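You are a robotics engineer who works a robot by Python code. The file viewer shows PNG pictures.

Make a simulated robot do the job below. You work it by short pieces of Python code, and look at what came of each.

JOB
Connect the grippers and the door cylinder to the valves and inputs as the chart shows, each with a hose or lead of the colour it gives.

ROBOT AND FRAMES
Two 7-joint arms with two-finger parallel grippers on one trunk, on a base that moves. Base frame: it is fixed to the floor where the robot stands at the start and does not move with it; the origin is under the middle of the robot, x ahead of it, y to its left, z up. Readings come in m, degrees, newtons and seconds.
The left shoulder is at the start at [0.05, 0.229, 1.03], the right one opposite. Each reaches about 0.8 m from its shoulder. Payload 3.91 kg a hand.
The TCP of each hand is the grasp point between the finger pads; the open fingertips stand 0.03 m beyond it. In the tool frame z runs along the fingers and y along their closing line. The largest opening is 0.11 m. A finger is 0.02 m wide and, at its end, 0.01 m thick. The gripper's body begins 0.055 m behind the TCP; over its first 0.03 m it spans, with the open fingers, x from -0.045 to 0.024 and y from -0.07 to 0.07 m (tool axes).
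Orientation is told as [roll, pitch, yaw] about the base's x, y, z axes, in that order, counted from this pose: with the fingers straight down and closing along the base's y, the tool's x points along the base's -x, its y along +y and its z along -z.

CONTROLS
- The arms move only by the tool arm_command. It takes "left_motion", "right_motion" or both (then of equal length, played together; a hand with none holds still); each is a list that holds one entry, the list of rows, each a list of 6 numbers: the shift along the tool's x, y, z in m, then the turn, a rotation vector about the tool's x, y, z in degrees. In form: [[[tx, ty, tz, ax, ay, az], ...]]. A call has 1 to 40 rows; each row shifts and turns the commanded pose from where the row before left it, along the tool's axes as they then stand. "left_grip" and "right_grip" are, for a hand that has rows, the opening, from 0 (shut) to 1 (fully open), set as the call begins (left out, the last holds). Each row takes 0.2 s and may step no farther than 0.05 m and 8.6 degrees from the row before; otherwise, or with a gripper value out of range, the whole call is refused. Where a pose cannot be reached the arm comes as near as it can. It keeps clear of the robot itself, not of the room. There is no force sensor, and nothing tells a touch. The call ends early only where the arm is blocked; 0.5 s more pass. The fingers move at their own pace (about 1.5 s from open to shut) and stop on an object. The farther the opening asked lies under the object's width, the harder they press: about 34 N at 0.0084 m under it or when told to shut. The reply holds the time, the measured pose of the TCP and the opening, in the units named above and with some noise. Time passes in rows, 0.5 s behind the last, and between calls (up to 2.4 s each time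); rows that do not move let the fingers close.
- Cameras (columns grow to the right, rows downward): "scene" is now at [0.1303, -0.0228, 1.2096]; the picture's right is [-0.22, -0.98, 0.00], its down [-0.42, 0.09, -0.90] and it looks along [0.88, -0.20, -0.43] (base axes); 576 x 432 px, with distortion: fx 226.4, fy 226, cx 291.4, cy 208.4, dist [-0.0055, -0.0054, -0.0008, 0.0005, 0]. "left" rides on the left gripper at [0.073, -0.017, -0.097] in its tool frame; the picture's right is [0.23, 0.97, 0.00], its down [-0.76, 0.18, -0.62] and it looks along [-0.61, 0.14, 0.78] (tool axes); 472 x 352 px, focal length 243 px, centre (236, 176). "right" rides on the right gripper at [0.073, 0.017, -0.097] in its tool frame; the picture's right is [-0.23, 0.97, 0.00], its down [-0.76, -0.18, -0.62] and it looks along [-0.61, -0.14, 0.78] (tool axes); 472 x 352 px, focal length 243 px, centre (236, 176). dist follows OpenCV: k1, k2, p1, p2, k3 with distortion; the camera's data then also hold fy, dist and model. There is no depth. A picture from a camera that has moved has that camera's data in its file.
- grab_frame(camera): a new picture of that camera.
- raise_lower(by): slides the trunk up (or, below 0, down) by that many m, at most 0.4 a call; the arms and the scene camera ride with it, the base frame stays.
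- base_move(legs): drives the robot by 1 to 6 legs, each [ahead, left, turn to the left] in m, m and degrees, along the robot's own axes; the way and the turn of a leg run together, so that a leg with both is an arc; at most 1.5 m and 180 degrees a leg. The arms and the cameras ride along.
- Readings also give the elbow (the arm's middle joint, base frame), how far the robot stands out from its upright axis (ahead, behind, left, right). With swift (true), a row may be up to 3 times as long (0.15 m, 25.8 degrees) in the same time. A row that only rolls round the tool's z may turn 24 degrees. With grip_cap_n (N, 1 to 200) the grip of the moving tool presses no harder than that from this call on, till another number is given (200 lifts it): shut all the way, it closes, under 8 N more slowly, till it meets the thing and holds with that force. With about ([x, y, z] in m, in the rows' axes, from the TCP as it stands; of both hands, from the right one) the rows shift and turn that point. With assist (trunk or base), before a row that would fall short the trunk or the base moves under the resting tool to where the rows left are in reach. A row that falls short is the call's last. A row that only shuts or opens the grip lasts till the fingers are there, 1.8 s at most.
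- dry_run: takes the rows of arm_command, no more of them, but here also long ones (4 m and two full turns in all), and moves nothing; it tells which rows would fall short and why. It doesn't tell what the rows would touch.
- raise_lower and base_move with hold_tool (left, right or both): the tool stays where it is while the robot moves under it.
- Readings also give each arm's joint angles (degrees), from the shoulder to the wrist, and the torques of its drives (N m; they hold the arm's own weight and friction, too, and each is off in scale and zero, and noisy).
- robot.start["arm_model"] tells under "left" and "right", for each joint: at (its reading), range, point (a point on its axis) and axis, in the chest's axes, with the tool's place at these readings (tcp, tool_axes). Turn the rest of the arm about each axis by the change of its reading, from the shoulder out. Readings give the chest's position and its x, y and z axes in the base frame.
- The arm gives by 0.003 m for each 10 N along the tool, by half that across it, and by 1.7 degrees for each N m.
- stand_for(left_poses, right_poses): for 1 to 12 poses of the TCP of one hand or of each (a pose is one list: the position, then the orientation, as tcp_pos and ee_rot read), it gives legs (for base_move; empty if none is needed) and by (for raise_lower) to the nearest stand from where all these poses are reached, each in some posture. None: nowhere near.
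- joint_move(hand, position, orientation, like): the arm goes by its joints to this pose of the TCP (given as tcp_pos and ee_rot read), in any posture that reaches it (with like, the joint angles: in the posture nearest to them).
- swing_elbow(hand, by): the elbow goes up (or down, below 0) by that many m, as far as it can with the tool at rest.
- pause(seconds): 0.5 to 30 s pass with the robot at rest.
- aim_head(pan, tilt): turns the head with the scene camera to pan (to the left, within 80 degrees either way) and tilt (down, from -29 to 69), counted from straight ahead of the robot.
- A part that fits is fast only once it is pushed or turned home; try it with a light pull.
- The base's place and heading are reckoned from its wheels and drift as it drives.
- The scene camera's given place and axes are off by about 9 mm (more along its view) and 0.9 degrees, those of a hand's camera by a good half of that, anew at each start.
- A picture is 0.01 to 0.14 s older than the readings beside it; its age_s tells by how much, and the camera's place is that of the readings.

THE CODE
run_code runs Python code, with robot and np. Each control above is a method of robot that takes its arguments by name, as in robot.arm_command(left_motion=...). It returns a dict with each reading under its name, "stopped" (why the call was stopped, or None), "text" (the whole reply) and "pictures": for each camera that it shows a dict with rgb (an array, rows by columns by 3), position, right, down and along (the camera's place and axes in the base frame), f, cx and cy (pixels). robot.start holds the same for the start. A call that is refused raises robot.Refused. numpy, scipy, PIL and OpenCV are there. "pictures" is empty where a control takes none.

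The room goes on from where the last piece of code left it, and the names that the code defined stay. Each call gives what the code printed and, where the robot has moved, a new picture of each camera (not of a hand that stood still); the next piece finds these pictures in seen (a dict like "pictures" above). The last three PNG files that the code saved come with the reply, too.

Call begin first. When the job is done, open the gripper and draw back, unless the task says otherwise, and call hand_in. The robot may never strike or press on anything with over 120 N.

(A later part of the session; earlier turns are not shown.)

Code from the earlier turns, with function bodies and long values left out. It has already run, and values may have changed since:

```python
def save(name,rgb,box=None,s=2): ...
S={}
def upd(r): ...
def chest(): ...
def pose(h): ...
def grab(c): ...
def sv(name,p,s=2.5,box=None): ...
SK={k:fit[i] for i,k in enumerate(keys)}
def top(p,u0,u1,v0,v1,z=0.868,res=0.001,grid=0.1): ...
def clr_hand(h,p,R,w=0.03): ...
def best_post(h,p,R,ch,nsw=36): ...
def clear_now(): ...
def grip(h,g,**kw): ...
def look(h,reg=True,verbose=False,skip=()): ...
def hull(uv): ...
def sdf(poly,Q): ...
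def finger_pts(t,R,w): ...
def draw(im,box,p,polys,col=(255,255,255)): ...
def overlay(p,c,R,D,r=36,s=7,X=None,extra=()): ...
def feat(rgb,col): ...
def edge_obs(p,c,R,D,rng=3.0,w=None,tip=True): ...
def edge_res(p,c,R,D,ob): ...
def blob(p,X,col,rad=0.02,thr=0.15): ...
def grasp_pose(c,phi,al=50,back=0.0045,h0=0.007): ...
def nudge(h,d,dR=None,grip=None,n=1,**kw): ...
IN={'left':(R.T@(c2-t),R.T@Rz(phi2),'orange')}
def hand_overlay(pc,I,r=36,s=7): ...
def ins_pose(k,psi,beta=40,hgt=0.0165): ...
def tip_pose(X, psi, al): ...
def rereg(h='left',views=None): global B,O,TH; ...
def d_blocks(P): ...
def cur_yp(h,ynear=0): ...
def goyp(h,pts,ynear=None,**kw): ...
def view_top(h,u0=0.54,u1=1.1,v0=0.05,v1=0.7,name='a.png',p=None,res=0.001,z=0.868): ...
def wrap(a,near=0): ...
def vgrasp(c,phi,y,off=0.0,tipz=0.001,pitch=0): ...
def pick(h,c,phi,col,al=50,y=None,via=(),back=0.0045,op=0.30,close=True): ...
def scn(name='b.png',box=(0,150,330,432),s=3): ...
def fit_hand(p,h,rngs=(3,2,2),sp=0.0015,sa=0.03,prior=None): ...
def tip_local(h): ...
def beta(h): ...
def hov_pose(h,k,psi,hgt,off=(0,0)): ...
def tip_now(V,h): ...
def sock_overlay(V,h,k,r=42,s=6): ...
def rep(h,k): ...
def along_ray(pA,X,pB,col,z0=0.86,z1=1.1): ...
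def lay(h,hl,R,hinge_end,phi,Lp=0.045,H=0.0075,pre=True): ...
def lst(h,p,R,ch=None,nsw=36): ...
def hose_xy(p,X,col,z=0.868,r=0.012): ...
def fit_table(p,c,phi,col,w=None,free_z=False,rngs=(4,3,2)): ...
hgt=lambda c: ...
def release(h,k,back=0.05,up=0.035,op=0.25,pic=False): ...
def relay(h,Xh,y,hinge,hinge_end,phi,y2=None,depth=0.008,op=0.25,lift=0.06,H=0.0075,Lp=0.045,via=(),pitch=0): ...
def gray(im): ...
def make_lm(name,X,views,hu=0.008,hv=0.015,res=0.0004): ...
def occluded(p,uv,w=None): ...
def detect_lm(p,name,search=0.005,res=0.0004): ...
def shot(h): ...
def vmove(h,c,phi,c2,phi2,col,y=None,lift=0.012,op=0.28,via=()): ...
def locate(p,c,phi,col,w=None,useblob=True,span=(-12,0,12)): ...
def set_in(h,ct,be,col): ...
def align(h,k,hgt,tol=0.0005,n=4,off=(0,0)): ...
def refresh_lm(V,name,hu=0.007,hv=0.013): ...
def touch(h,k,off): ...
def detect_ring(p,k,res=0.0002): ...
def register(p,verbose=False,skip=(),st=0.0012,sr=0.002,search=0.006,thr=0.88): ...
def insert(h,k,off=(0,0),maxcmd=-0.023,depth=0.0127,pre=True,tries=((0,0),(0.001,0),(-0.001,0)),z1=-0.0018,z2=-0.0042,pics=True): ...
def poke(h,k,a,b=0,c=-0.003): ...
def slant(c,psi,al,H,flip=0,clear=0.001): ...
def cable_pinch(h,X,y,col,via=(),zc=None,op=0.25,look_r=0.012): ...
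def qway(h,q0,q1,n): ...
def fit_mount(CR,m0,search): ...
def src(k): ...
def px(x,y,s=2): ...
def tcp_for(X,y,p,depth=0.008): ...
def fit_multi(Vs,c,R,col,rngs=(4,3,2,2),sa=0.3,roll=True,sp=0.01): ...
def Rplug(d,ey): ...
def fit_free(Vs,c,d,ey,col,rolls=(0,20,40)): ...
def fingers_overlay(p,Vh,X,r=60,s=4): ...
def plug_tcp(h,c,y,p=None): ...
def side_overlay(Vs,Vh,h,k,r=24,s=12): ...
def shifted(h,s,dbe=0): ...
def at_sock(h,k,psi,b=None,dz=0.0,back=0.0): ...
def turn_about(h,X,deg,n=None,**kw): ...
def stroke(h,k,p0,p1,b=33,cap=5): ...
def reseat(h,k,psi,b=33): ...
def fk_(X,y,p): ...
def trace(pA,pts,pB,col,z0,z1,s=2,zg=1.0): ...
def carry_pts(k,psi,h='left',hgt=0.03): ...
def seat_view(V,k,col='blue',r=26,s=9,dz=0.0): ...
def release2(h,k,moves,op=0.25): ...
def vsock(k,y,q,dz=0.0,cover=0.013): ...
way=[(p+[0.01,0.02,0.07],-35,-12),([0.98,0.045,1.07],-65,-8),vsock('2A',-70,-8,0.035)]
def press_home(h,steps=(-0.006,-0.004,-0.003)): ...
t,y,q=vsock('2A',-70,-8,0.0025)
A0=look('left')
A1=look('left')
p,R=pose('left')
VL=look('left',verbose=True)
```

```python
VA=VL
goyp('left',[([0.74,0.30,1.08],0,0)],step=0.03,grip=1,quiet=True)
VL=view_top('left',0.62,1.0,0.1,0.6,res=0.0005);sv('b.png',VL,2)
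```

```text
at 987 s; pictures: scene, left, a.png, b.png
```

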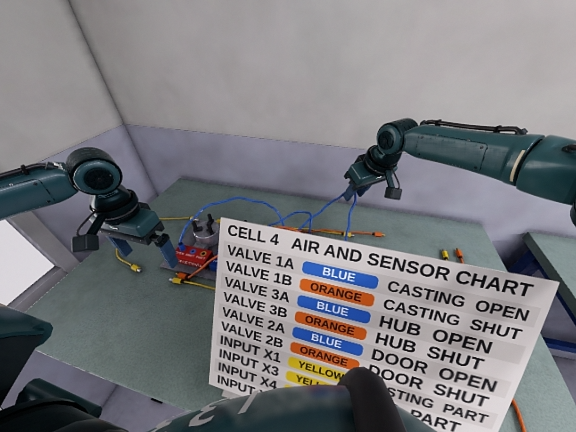

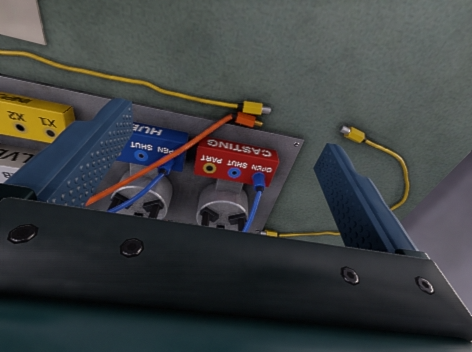

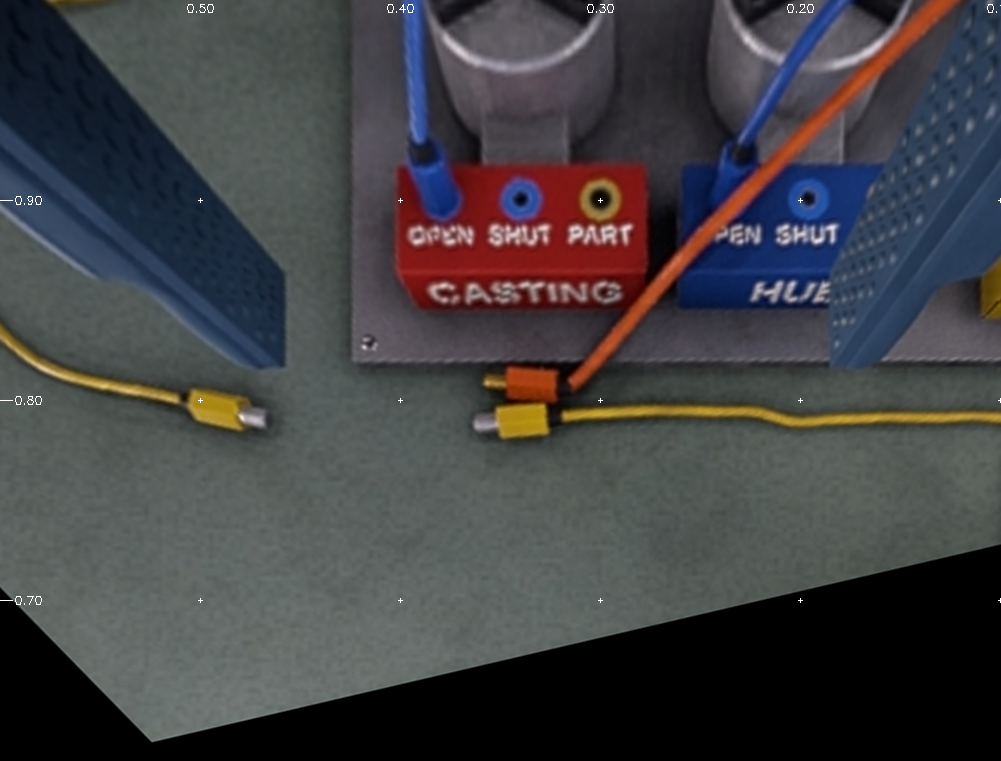

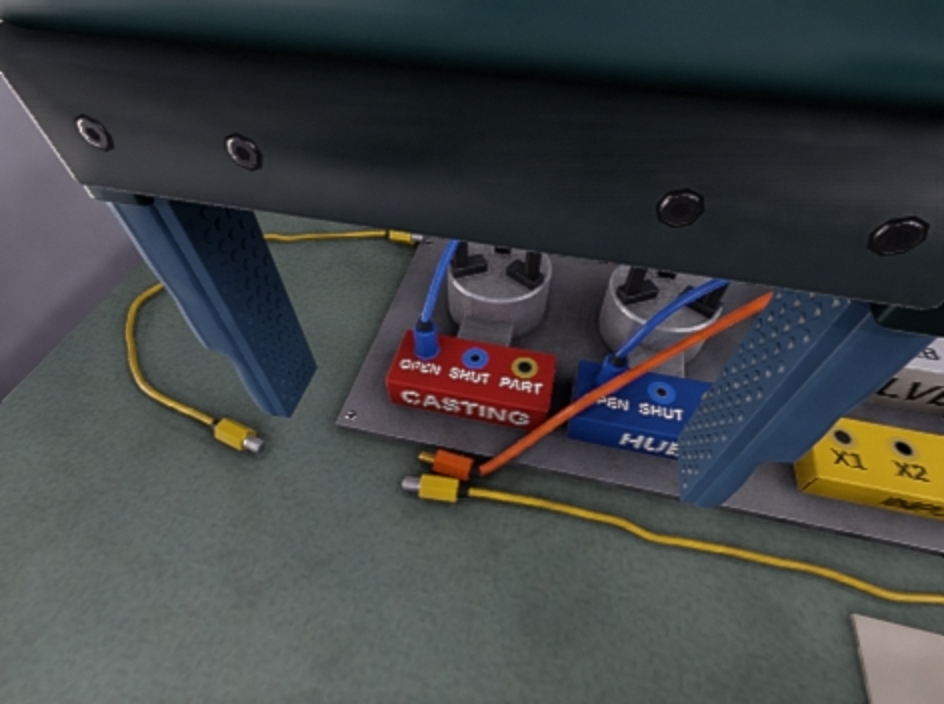

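```python
VA=VL
goyp('left',[([0.81,0.31,0.99],-62,0)],step=0.03,grip=0.3,quiet=True)
VB=look('left',verbose=True);sv('a.png',VB,2)
trace(VA,[(485,469),(500,459),(520,446),(540,433),(570,413),(620,381)],VB,'orange',0.86,0.97,zg=0.9)
```

```text
reg C_SHUT:0.10 H_PART:0.11 LC_OPEN:0.14 LC_SHUT:0.10 LH_SHUT:0.17 dt mm [ 0.1 -0.  -0.4] dr [ 0.03 -0.05 -0.03]
(485, 469) [(array([0.8096, 0.3123, 0.8687]), 36)]
(500, 459) [(array([0.8157, 0.3035, 0.8755]), 35)]
(520, 446) [(array([0.8243, 0.2921, 0.8827]), 30)]
(540, 433) [(array([0.8477, 0.2801, 0.8642]), 18), (array([0.8336, 0.2808, 0.8885]), 33)]
(570, 413) [(array([0.8705, 0.2607, 0.8625]), 11), (array([0.8458, 0.2642, 0.9002]), 38)]
(620, 381) [(array([0.8602, 0.2385, 0.9247]), 24)]
at 989 s; pictures: scene, left, a.png
```

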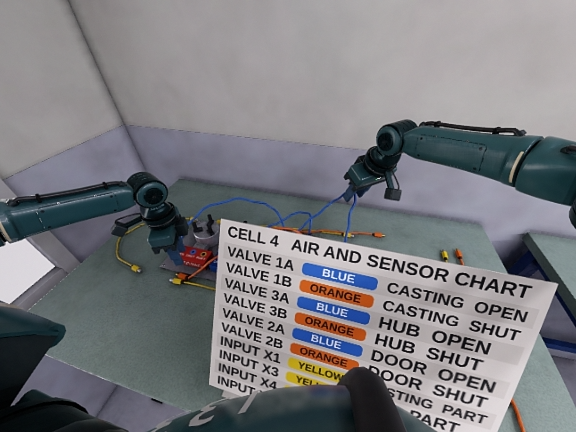

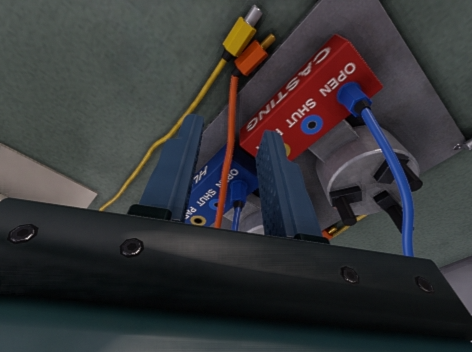

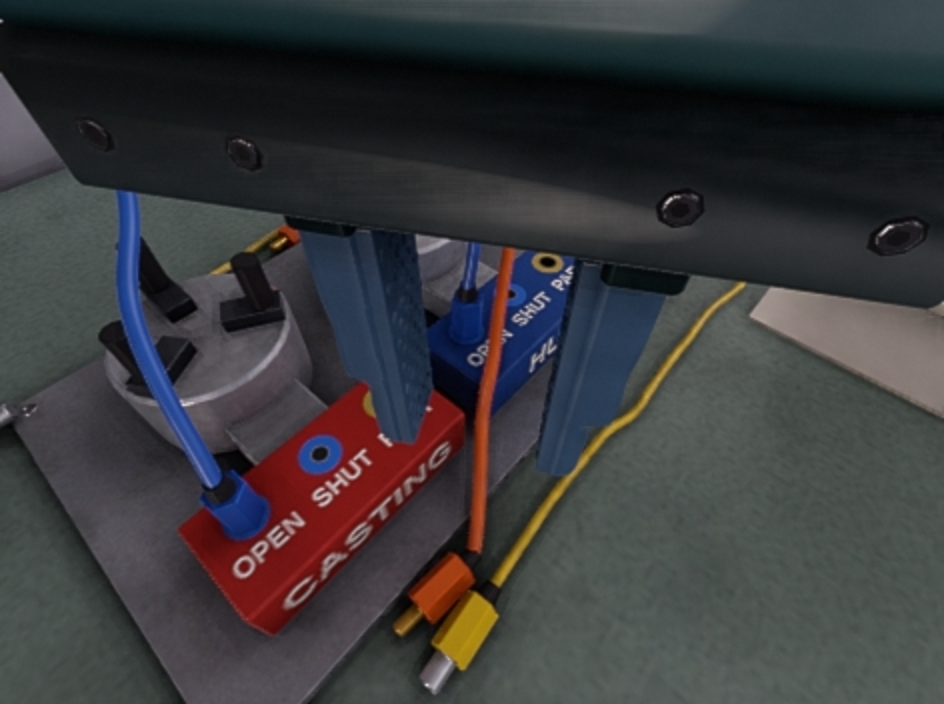

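```python
V1=relay('left',[0.8160,0.3030,0.876],-63,[0.808,0.3145,0.867],(0.738,0.283),92,y2=-60,depth=0.0065,op=0.15,lift=0.07)
sv('b.png',V1,1.5)
VL=view_top('left',0.62,0.92,0.15,0.5,res=0.0005)
```

```text
pinch 0.0051
at 1005 s; pictures: scene, left, b.png, a.png
```

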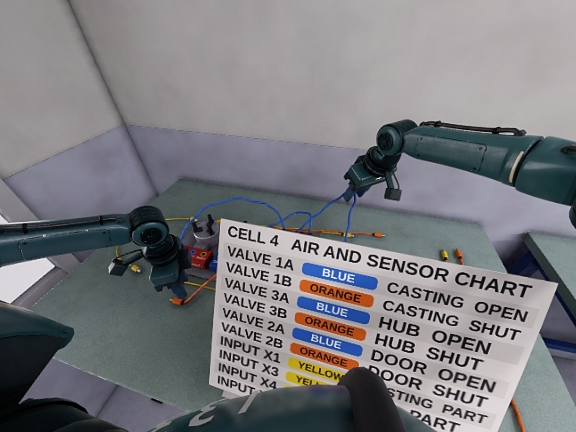

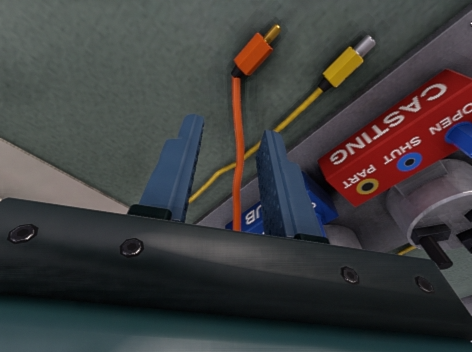

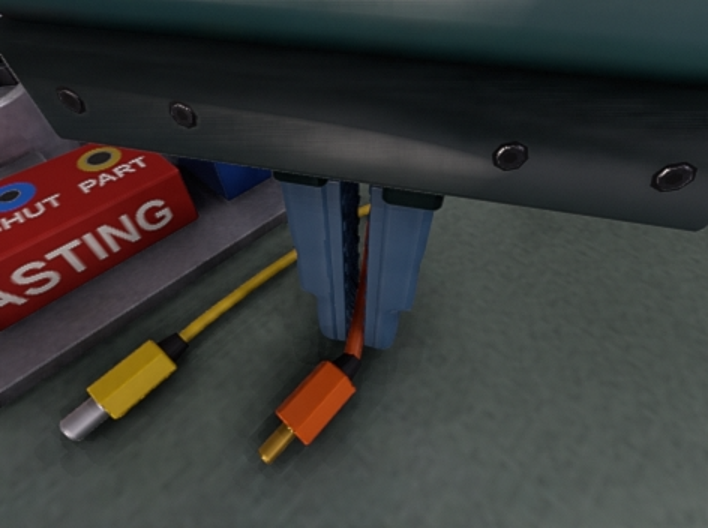

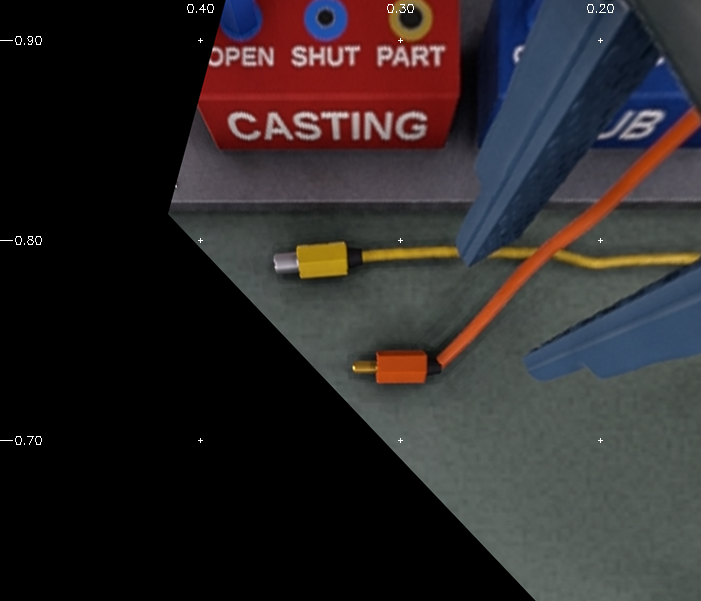

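```python
p,R=pose('left')
c,phi=pick('left',[0.737,0.2995,0.8671],90,'orange',via=[(p+[0,0,0.05],-65,10),([0.735,0.29,0.99],-90,40)]);print(IN['left'][0],beta('left'));clear_now()
```

```text
view1 [0.7373 0.2998 0.8671] 90.4 (96, 0.09)
view2 [0.7373 0.3001 0.8671] 90.0 (112, 0.11)
view3 err mm [-0.9  1.1  0. ] (115, 0.15)
view4 err mm [-0.4 -1.   0.8] (118, 0.15)
width 0.0148
in hand: tip shift mm [ 0.5 -0.6 -0.3] tilt 1.1 n 42 med 0.20
[-0.0026  0.      0.0267] 39.86494053257816
left: hand-chart 66 hand-blocks 17 arm 66 self 166 el [0.63 0.36 1.17] | right: hand-chart 165 hand-blocks 182 arm 50 self 66 el [ 0.76 -0.36  1.33] |
at 1010 s; pictures: scene, left, a.png
```

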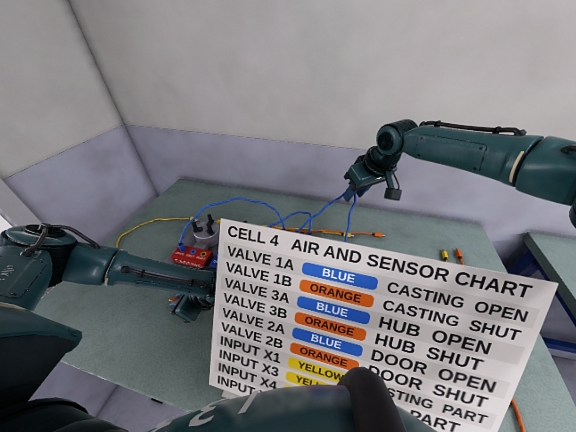

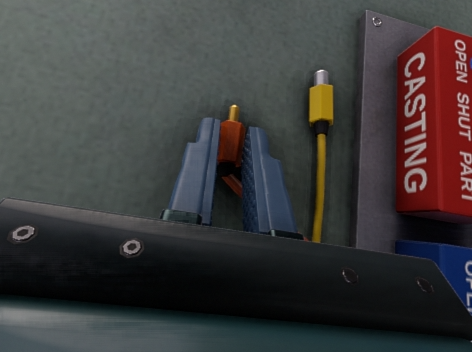

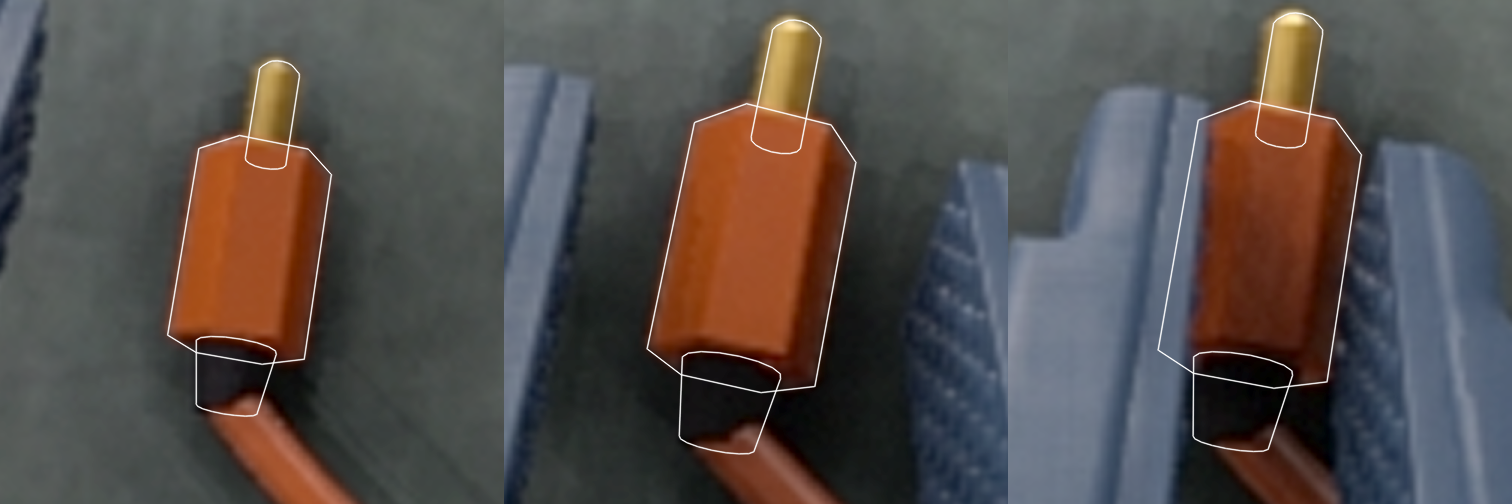

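```python
pts=[([0.745,0.275,0.95],-88,45),([0.80,0.27,1.06],-70,0),([0.90,0.25,1.12],-35,-35),([0.98,0.22,1.12],-10,-40),([0.93,0.205,1.06],0,-40),carry_pts('H_SHUT',5,hgt=0.06),carry_pts('H_SHUT',5)]
goyp('left',pts+[carry_pts('H_SHUT',5,hgt=-0.013)],test=True)
goyp('left',pts[:4],step=0.025);ims=[grab('scene')['rgb'][130:290,150:380]]
goyp('left',pts[4:],step=0.02);ims.append(grab('scene')['rgb'][130:290,150:380]);clear_now()
save('b.png',np.hstack(ims),None,3);VL=look('left',verbose=True);sv('a.png',VL,2)
```

```text
check: rows 31 hand-chart 45 hand-blocks 20 arm 48 self 160 ikerr 0.0 qend [ 51.  66. -87. 116.  17. -54.  82.]
every row is in reach
left at [0.979 0.222 1.121] err [-0.6  2.1  1. ] deg 0.3 w 0.0147 q [ 76  64 -76 100  65 -57  31] clr h 45 43 a 48
left at [0.858 0.203 0.97 ] err [-0.8 -0.3 -0.9] deg 0.3 w 0.0147 q [ 55  69 -85 121  24 -58  78] clr h 61 53 a 64
left: hand-chart 66 hand-blocks 53 arm 69 self 178 el [0.56 0.41 1.21] | right: hand-chart 165 hand-blocks 182 arm 50 self 66 el [ 0.76 -0.36  1.33] | 
reg C_SHUT:0.10 C_PART:0.11 H_SHUT:0.36 H_PART:0.41 1B:0.18 LC_SHUT:0.25 LC_PART:0.28 LH_OPEN:0.50 LH_SHUT:0.61 LH_PART:0.57 L1A:0.17 L1B:0.52 dt mm [-0.2  0.5  0.8] dr [-0.04  0.04 -0.  ]
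at 1019 s; pictures: scene, left, b.png, a.png
```

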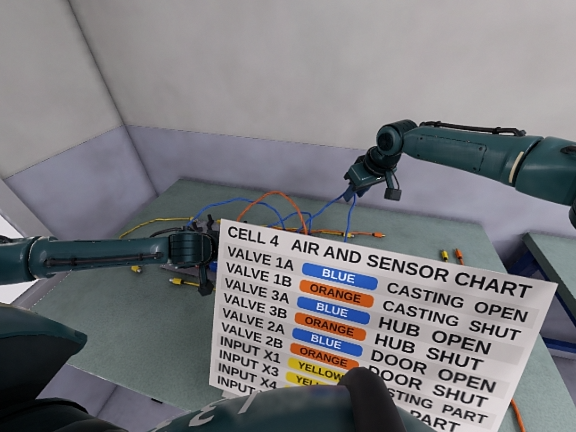

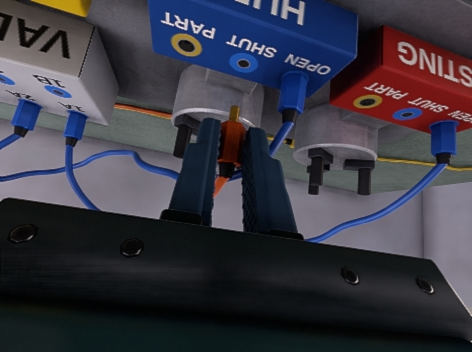

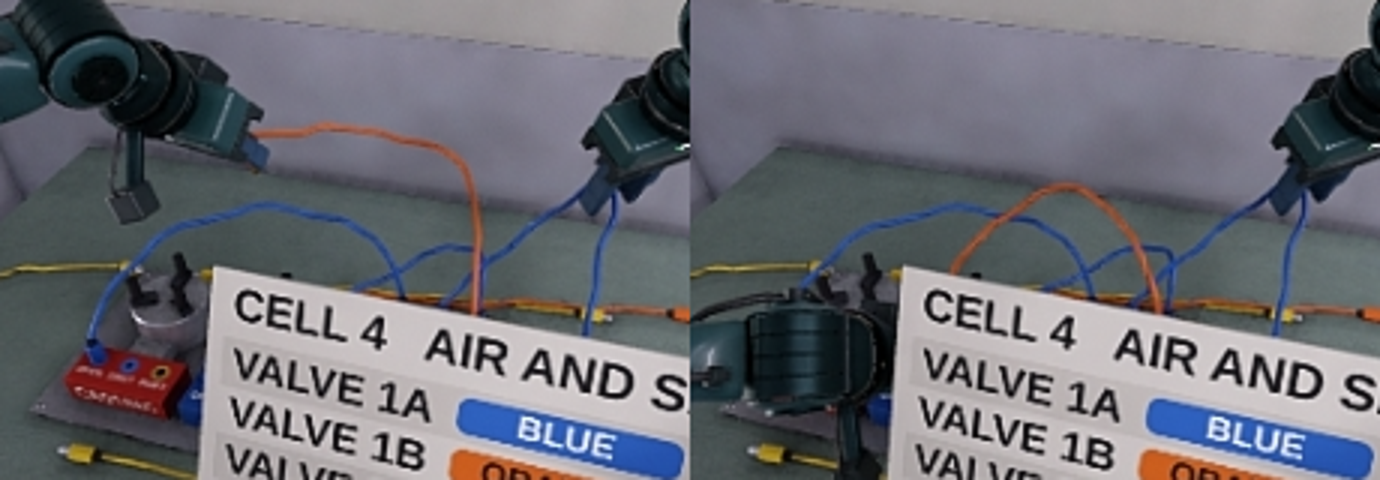

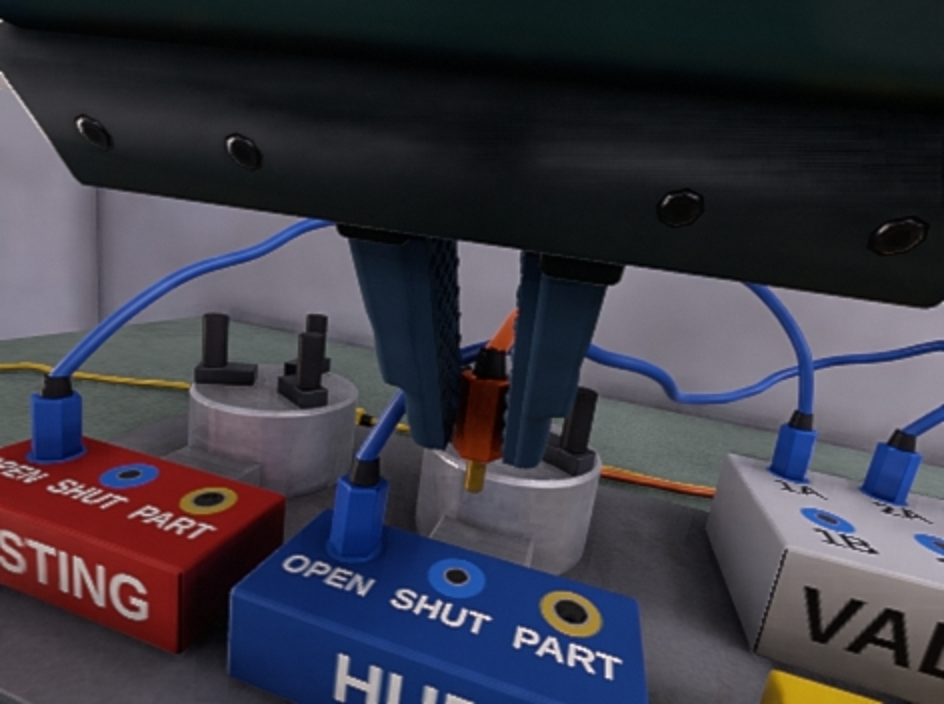

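```python
insert('left','H_SHUT')
VL=release2('left','H_SHUT',[(0.02,0,0.012,0,0),(0.05,0,0.035,0,5)],op=0.24)
sv('b.png',VL,2)
```

```text
al 12 [  0.8   0.3 -15.2]; al 12 [-0.3  0.1 -0.1];
 al 12 [ -0.3   0.1 -12.1]; al 8 [ 0.5  0.5 -0.3]; al 8 [-0.4 -0.1 -0. ];
  cmd -4.0 tip [-0.2  0.4 -0.5] n 8 tq 5.85
 al 8 [ 1.  -0.5  0.9]; al 8 [ 0.1 -0.7 -0. ]; al 8 [-0.2  0.  -0. ];
  cmd -4.0 tip [ 1.2 -0.2  0.1] n 9 tq 6.42
 al 9 [-2.   0.2 -1.1]; al 8 [-0.9  0.3 -0.2]; al 8 [-0.7 -0.5 -0.1]; al 8 [ 0.4 -0.2 -0.1];
  cmd -4.0 tip [-1.2  0.4 -2.5] n 8 tq 6.75
  cmd -9.0 tip [-1.3  0.2 -6. ] n 6 tq 5.76
  cmd -17.0 tip [ -1.4   0.1 -11.7] n 5 tq 4.63
  cmd -20.0 tip [ -1.3   0.2 -11.8] n 5 tq 2.92
  cmd -8.8 tip [ -1.6   0.1 -11.6] n 5 tq 11.7
H_SHUT ('orange', -11.8, -11.6)
left: hand-chart 53 hand-blocks 61 arm 56 self 153 el [0.54 0.42 1.22] | right: hand-chart 167 hand-blocks 181 arm 52 self 67 el [ 0.76 -0.36  1.33] |
at 1035 s; pictures: scene, left, a.png, b.png
```

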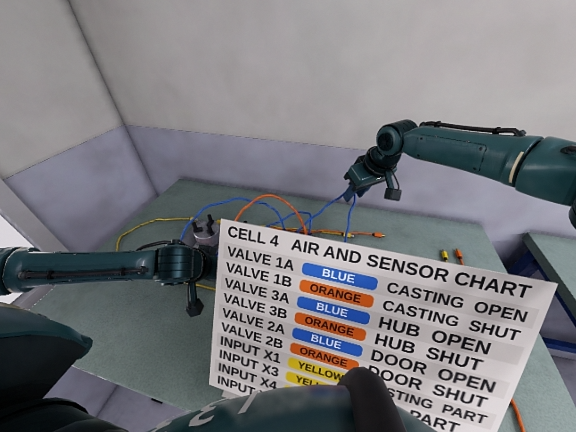

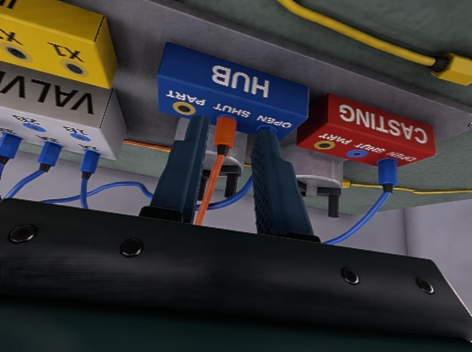

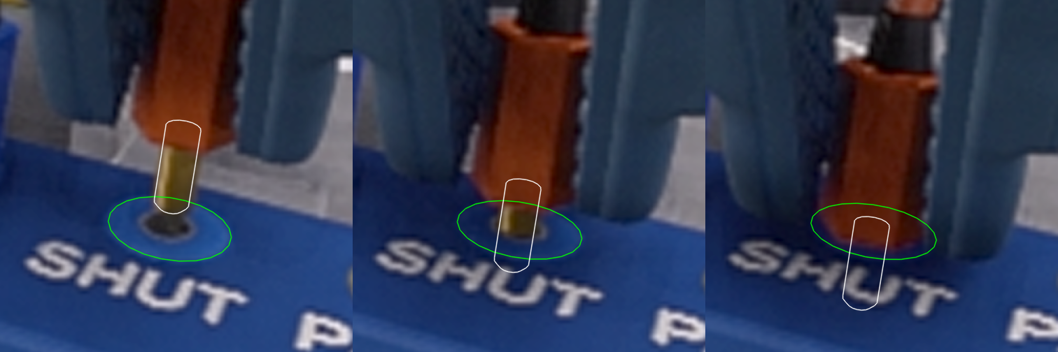

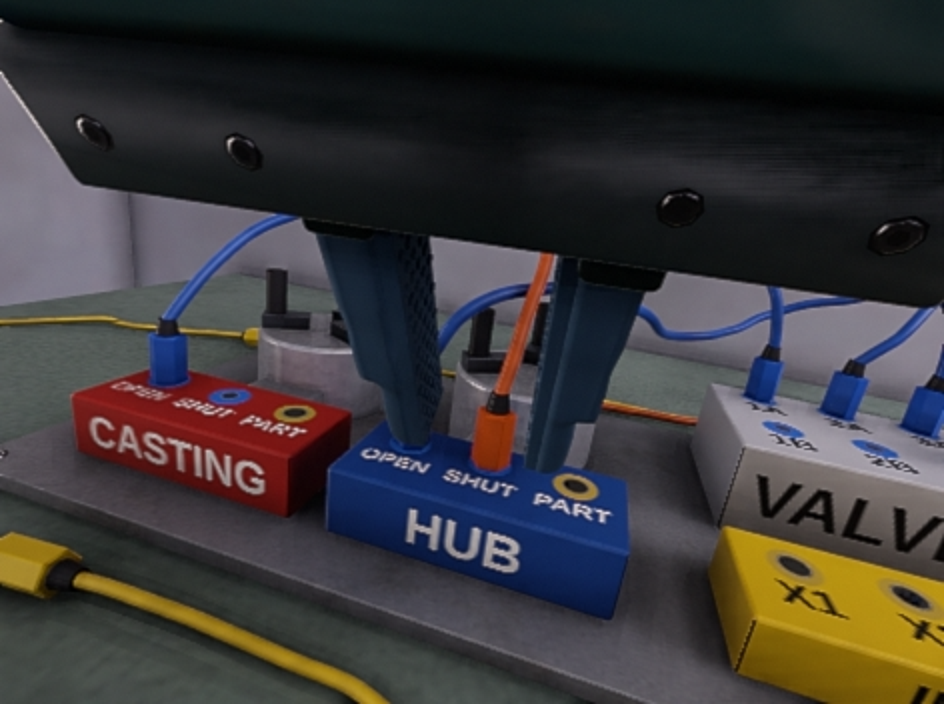

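```python
save('c.png',np.hstack([seat_view(VL,k,r=30,s=7) for k in('H_SHUT','C_OPEN','2A')]),None,1)
p,R=pose('left')
goyp('left',[([0.79,0.23,1.04],0,-25),([0.80,0.24,1.16],-35,-20)],grip=1,step=0.03,quiet=True)
goyp('right',[([0.995,-0.07,1.11],50,-12),([0.965,-0.04,1.135],55,-8),([0.95,-0.025,1.16],58,-6)],step=0.01)
upd(robot.pause(seconds=1));scn('b.png',(200,130,460,280),4);sv('a.png',look('left'),2)
```

```text
right at [ 0.95  -0.025  1.158] err [-0.2  0.4 -2.4] deg 0.6 w 0.0329 q [ 106   -6 -107   51  114  -79   -4] clr h 119 185 a 51
at 1042 s; pictures: scene, right, left, c.png, b.png, a.png
```

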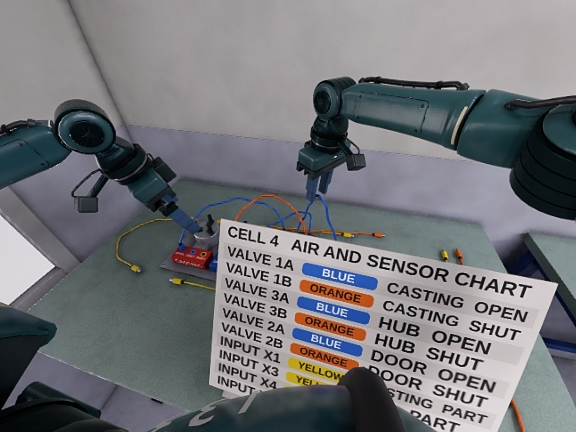

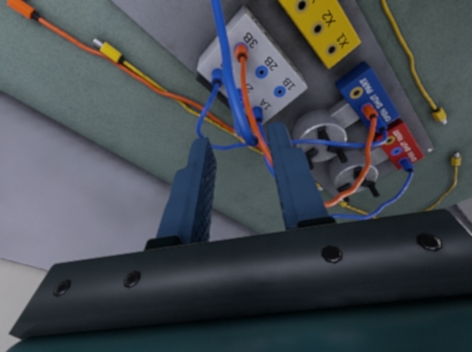

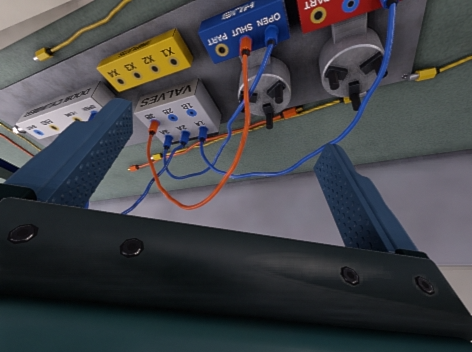

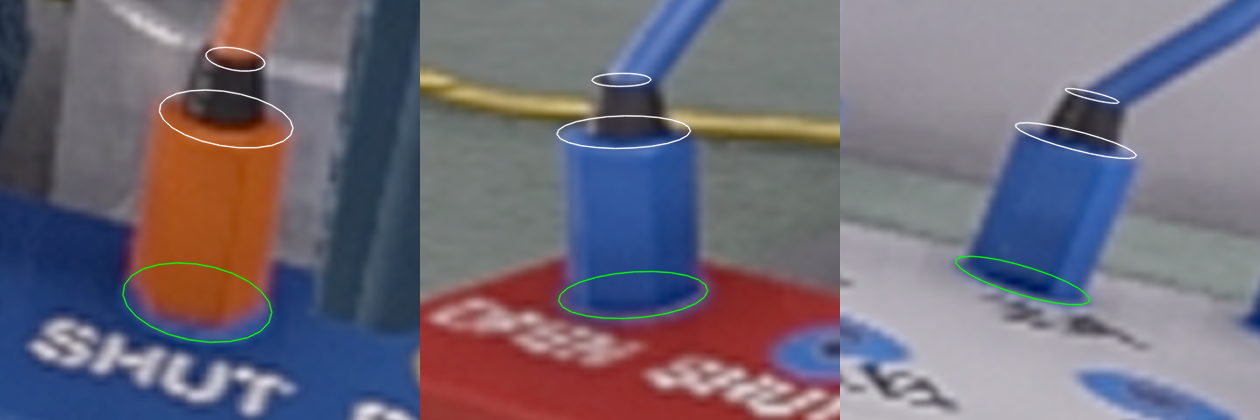

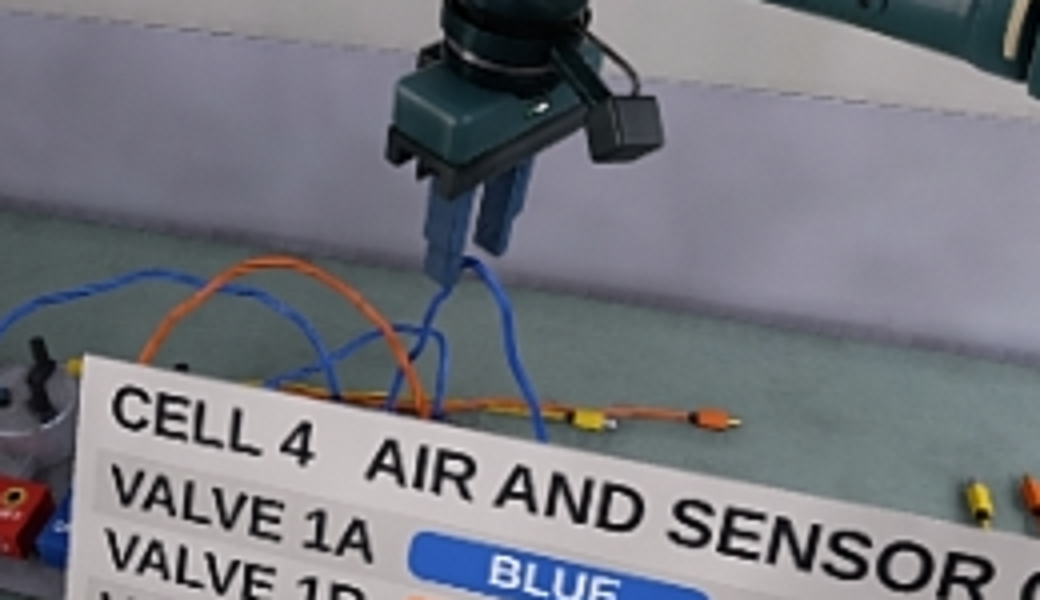

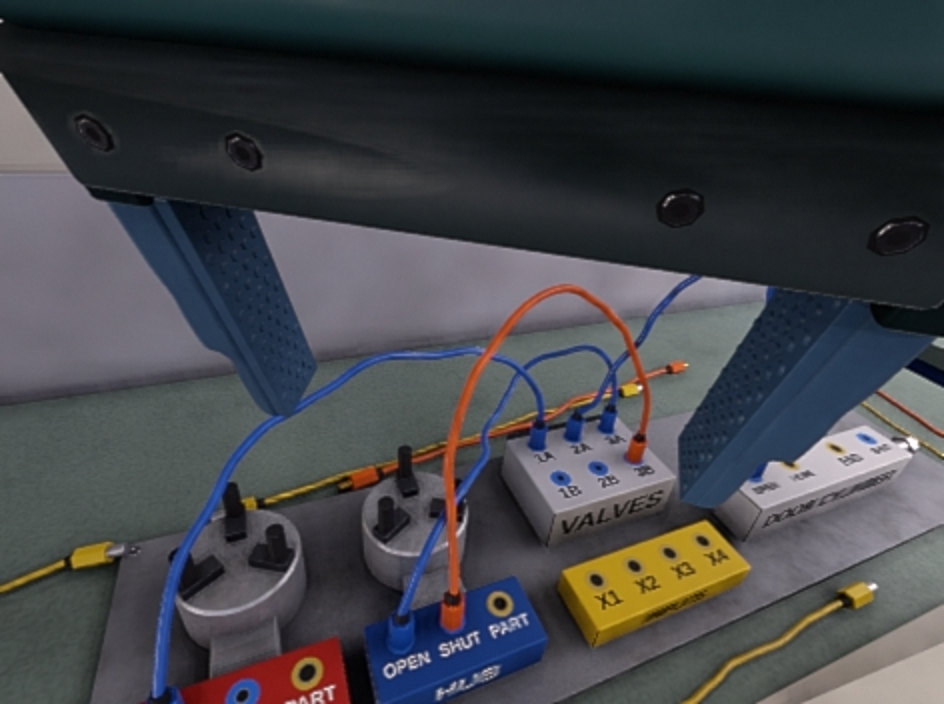

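```python
goyp('right',[([0.95,-0.025,1.178],58,-6),([0.955,-0.03,1.20],58,-6)],step=0.007)
upd(robot.pause(seconds=2));scn('b.png',(200,130,460,280),4);VA=look('left');sv('a.png',VA,2)
```

```text
right at [ 0.955 -0.031  1.202] err [-0.1 -0.7  2.1] deg 0.0 w 0.0329 q [ 109   -7 -106   46  117  -84   -7] clr h 125 247 a 85
at 1046 s; pictures: scene, right, b.png, a.png
```

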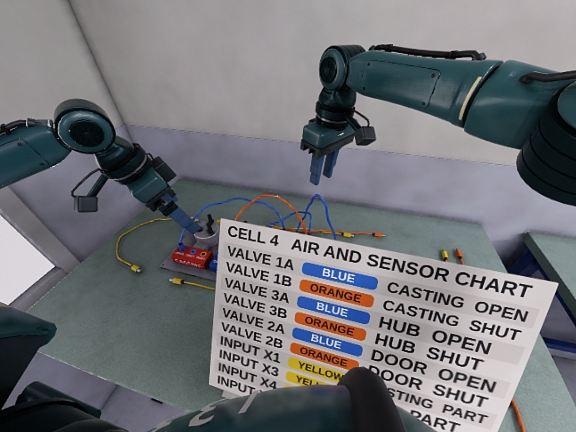

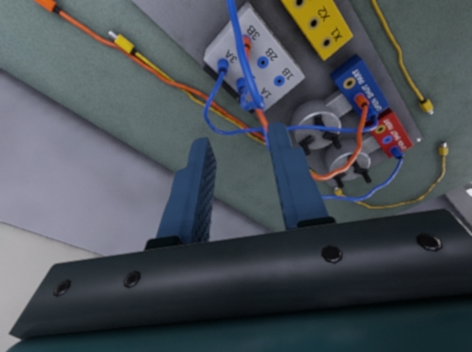

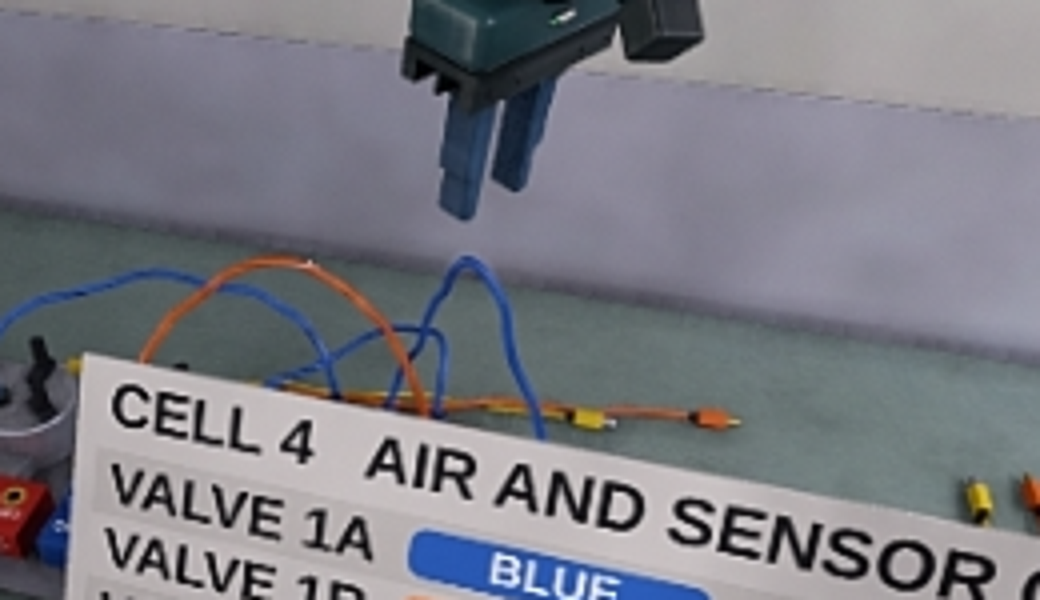

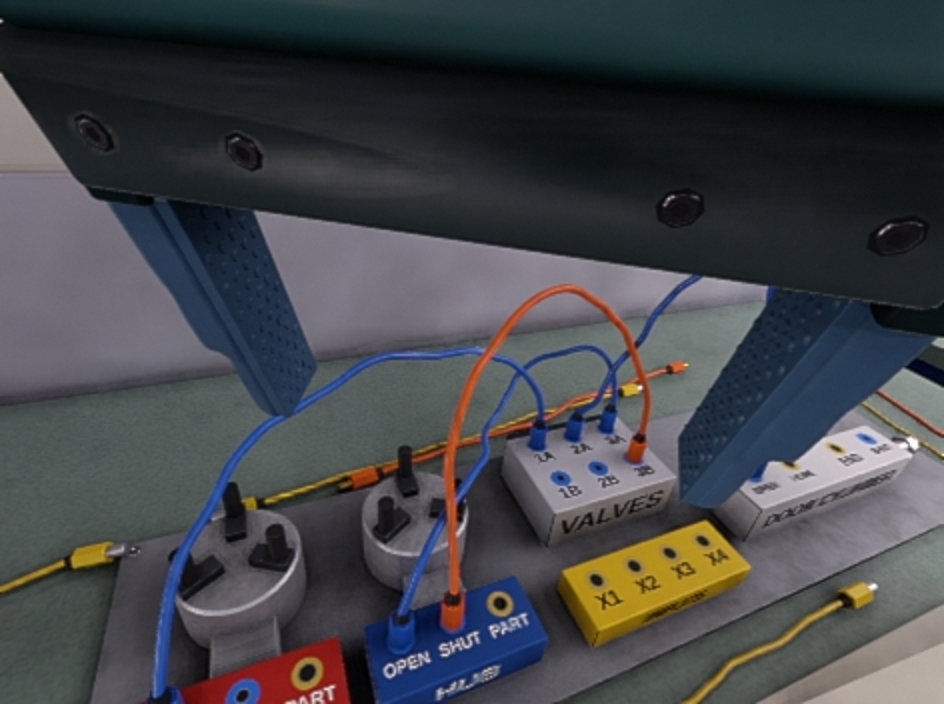

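```python
way=[([0.94,-0.20,1.19],80,-25),at_sock('right','D_OPEN',88,42,0.06,0.08),at_sock('right','D_OPEN',88,42,0.006,0.025)]
goyp('right',way,grip=0.25,step=0.025);clear_now()
VR=look('right',verbose=True);save('a.png',seat_view(VR,'D_OPEN',r=36,s=7),None,1)
t,y,q=at_sock('right','D_OPEN',88,42,0.0045);nudge('right',t-VR['tool'][0],n=3);VR=look('right');print(np.round((VR['tool'][0]-t)*1e3,1))
```

```text
right at [ 0.905 -0.144  0.952] err [1.9 0.1 0.5] deg 0.5 w 0.0271 q [ 73  32 -99  80 116 -41 -60] clr h 62 27 a 50
left: hand-chart 92 hand-blocks 215 arm 183 self 207 el [0.5  0.43 1.28] | right: hand-chart 73 hand-blocks 27 arm 52 self 124 el [ 0.71 -0.48  1.2 ] | 
reg D_HOME:0.12 LD_HOME:1.16 dt mm [ 2.1 -1.4 -0.2] dr [0.   0.01 0.  ]
[-0.3 -0.6 -0.3]
at 1052 s; pictures: scene, right, a.png
```

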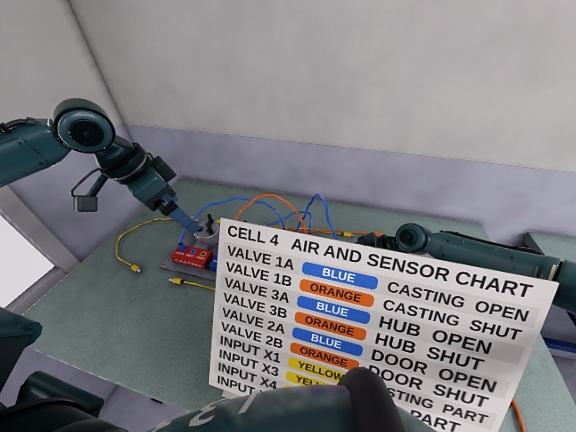

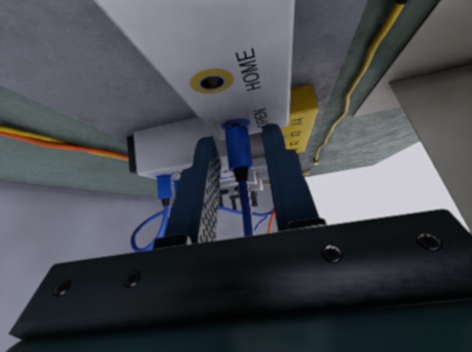

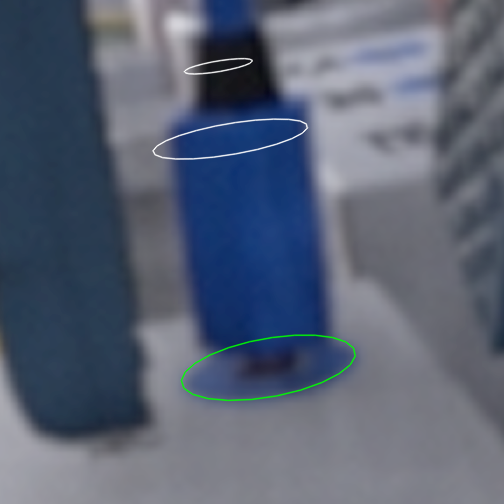

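```python
print(grip('right',0,grip_cap_n=200));press_home('right',(-0.007,-0.003,-0.003))
VR=release2('right','D_OPEN',[(0.022,0,0.006,0,0)]);save('a.png',seat_view(VR,'D_OPEN',r=36,s=7),None,1)
p,R=pose('right');goyp('right',[(p+[0,-0.05,0.04],88,-38),([0.90,-0.36,1.08],60,-15)],step=0.025,quiet=True,grip=1);clear_now()
```

```text
0.014
 cmd -7.0 z -2.3 10.44
 cmd -10.0 z -3.9 9.01
 pull z -3.6 15.27
left: hand-chart 93 hand-blocks 215 arm 184 self 212 el [0.5  0.44 1.28] | right: hand-chart 69 hand-blocks 28 arm 48 self 124 el [ 0.71 -0.48  1.21] | 
left: hand-chart 93 hand-blocks 215 arm 184 self 212 el [0.5  0.44 1.29] | right: hand-chart 94 hand-blocks 159 arm 116 self 173 el [ 0.63 -0.57  1.32] |
at 1060 s; pictures: scene, right, a.png
```

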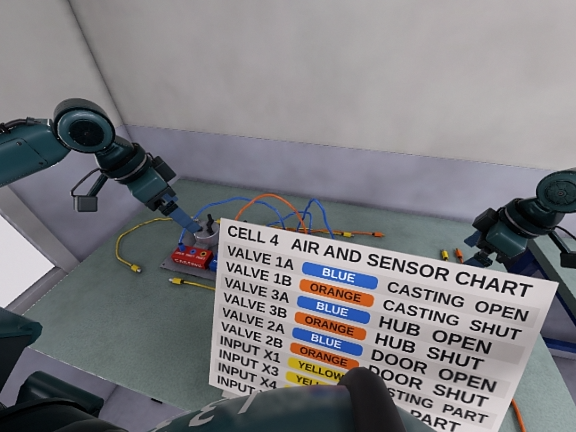

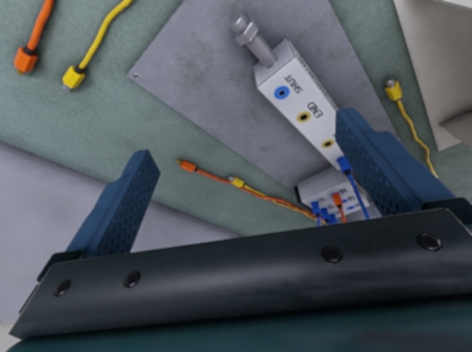

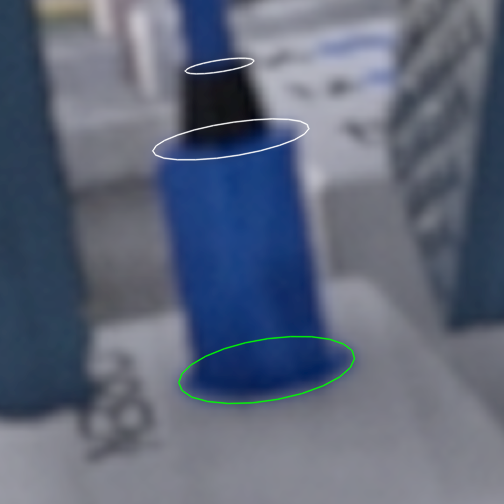

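```python
goyp('right',[([0.93,-0.47,1.10],0,5)],step=0.03,quiet=True)
V1=look('right',verbose=True)
goyp('right',[([0.68,-0.49,1.08],0,20)],step=0.03)
V2=look('right')
save('a.png',np.vstack([top(V1,0.86,1.2,-0.62,-0.28,0.868,0.0005),top(V2,0.54,0.86,-0.62,-0.28,0.868,0.0005)]),None,1)
ch=chest()
for c,phi in (([0.635,-0.477],180),([0.66,-0.5],-135),([1.10,-0.48],0)):
    gp,gR=grasp_pose(np.array(c+[0.8671]),phi);b=best_post('right',gp,gR,ch);print(c,phi,None if b is None else (np.round(b[1:4],3),np.round(b[4])),np.round(clr_hand('right',gp,gR),3))
```

```text
reg D_SHUT:0.04 dt mm [ 2.4 -1.3  0.8] dr [-0.02 -0.04  0.04]
right at [ 0.681 -0.49   1.077] err [ 0.6 -0.5 -2.7] deg 0.6 w 0.11 q [ 115   87 -121  121   98 -100   33] clr h 90 186 a 129
[0.635, -0.477] 180 (array([ 0.108,  0.181, 22.298]), array([  67.,   60., -112.,   87.,  103.,  -93.,   25.])) [0.121 0.017]
[0.66, -0.5] -135 (array([ 0.089,  0.165, 18.266]), array([  74.,   51., -123.,   98.,   78.,  -97.,   10.])) [0.09  0.017]
[1.1, -0.48] 0 (array([ 0.095,  0.133, 43.3  ]), array([  63.,   37.,  -96.,   45.,   53.,  -11., -138.])) [0.243 0.017]
at 1065 s; pictures: scene, right, a.png
```

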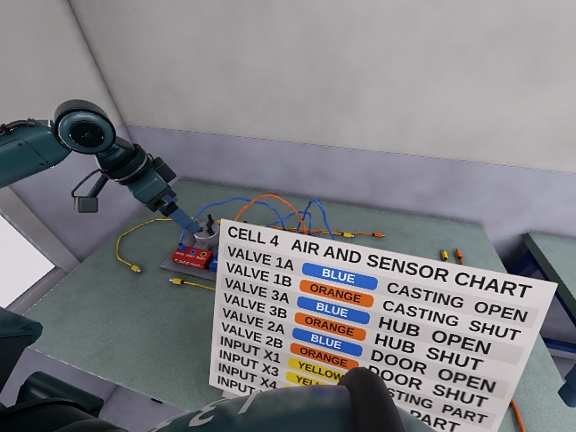

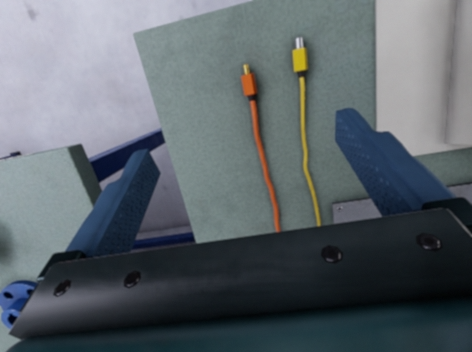

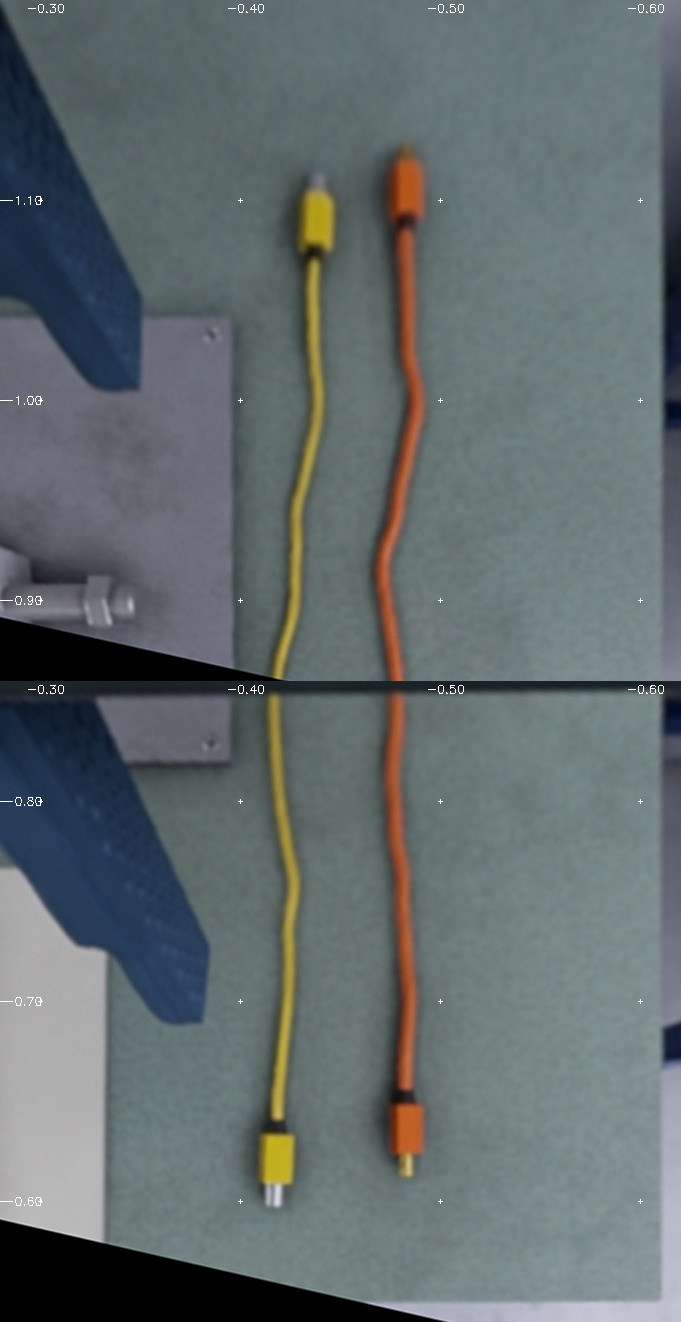

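```python
c,phi=pick('right',[0.637,-0.483,0.8671],180,'orange',y=0);print(IN['right'][0],beta('right'))
p,R=pose('right');goyp('right',[(p+[0.02,0,0.08],0,10)],step=0.02);sv('b.png',look('right'),2)
```

```text
view1 [ 0.6355 -0.4828  0.8671] 179.8 (92, 0.15)
view2 [ 0.6358 -0.4832  0.8671] 180.1 (108, 0.22)
view3 err mm [ 0.1  0.5 -0.9] (113, 0.3)
width 0.0149
in hand: tip shift mm [0.4 0.8 0.2] tilt -0.9 n 42 med 0.30
[-0.0034  0.      0.0285] 39.76588990935952
right at [ 0.675 -0.483  0.967] err [ 0.2 -0.5 -1.2] deg 0.2 w 0.0149 q [  91   88 -118  123   81  -75   36] clr h 90 31 a 116
at 1071 s; pictures: scene, right, a.png, b.png
```

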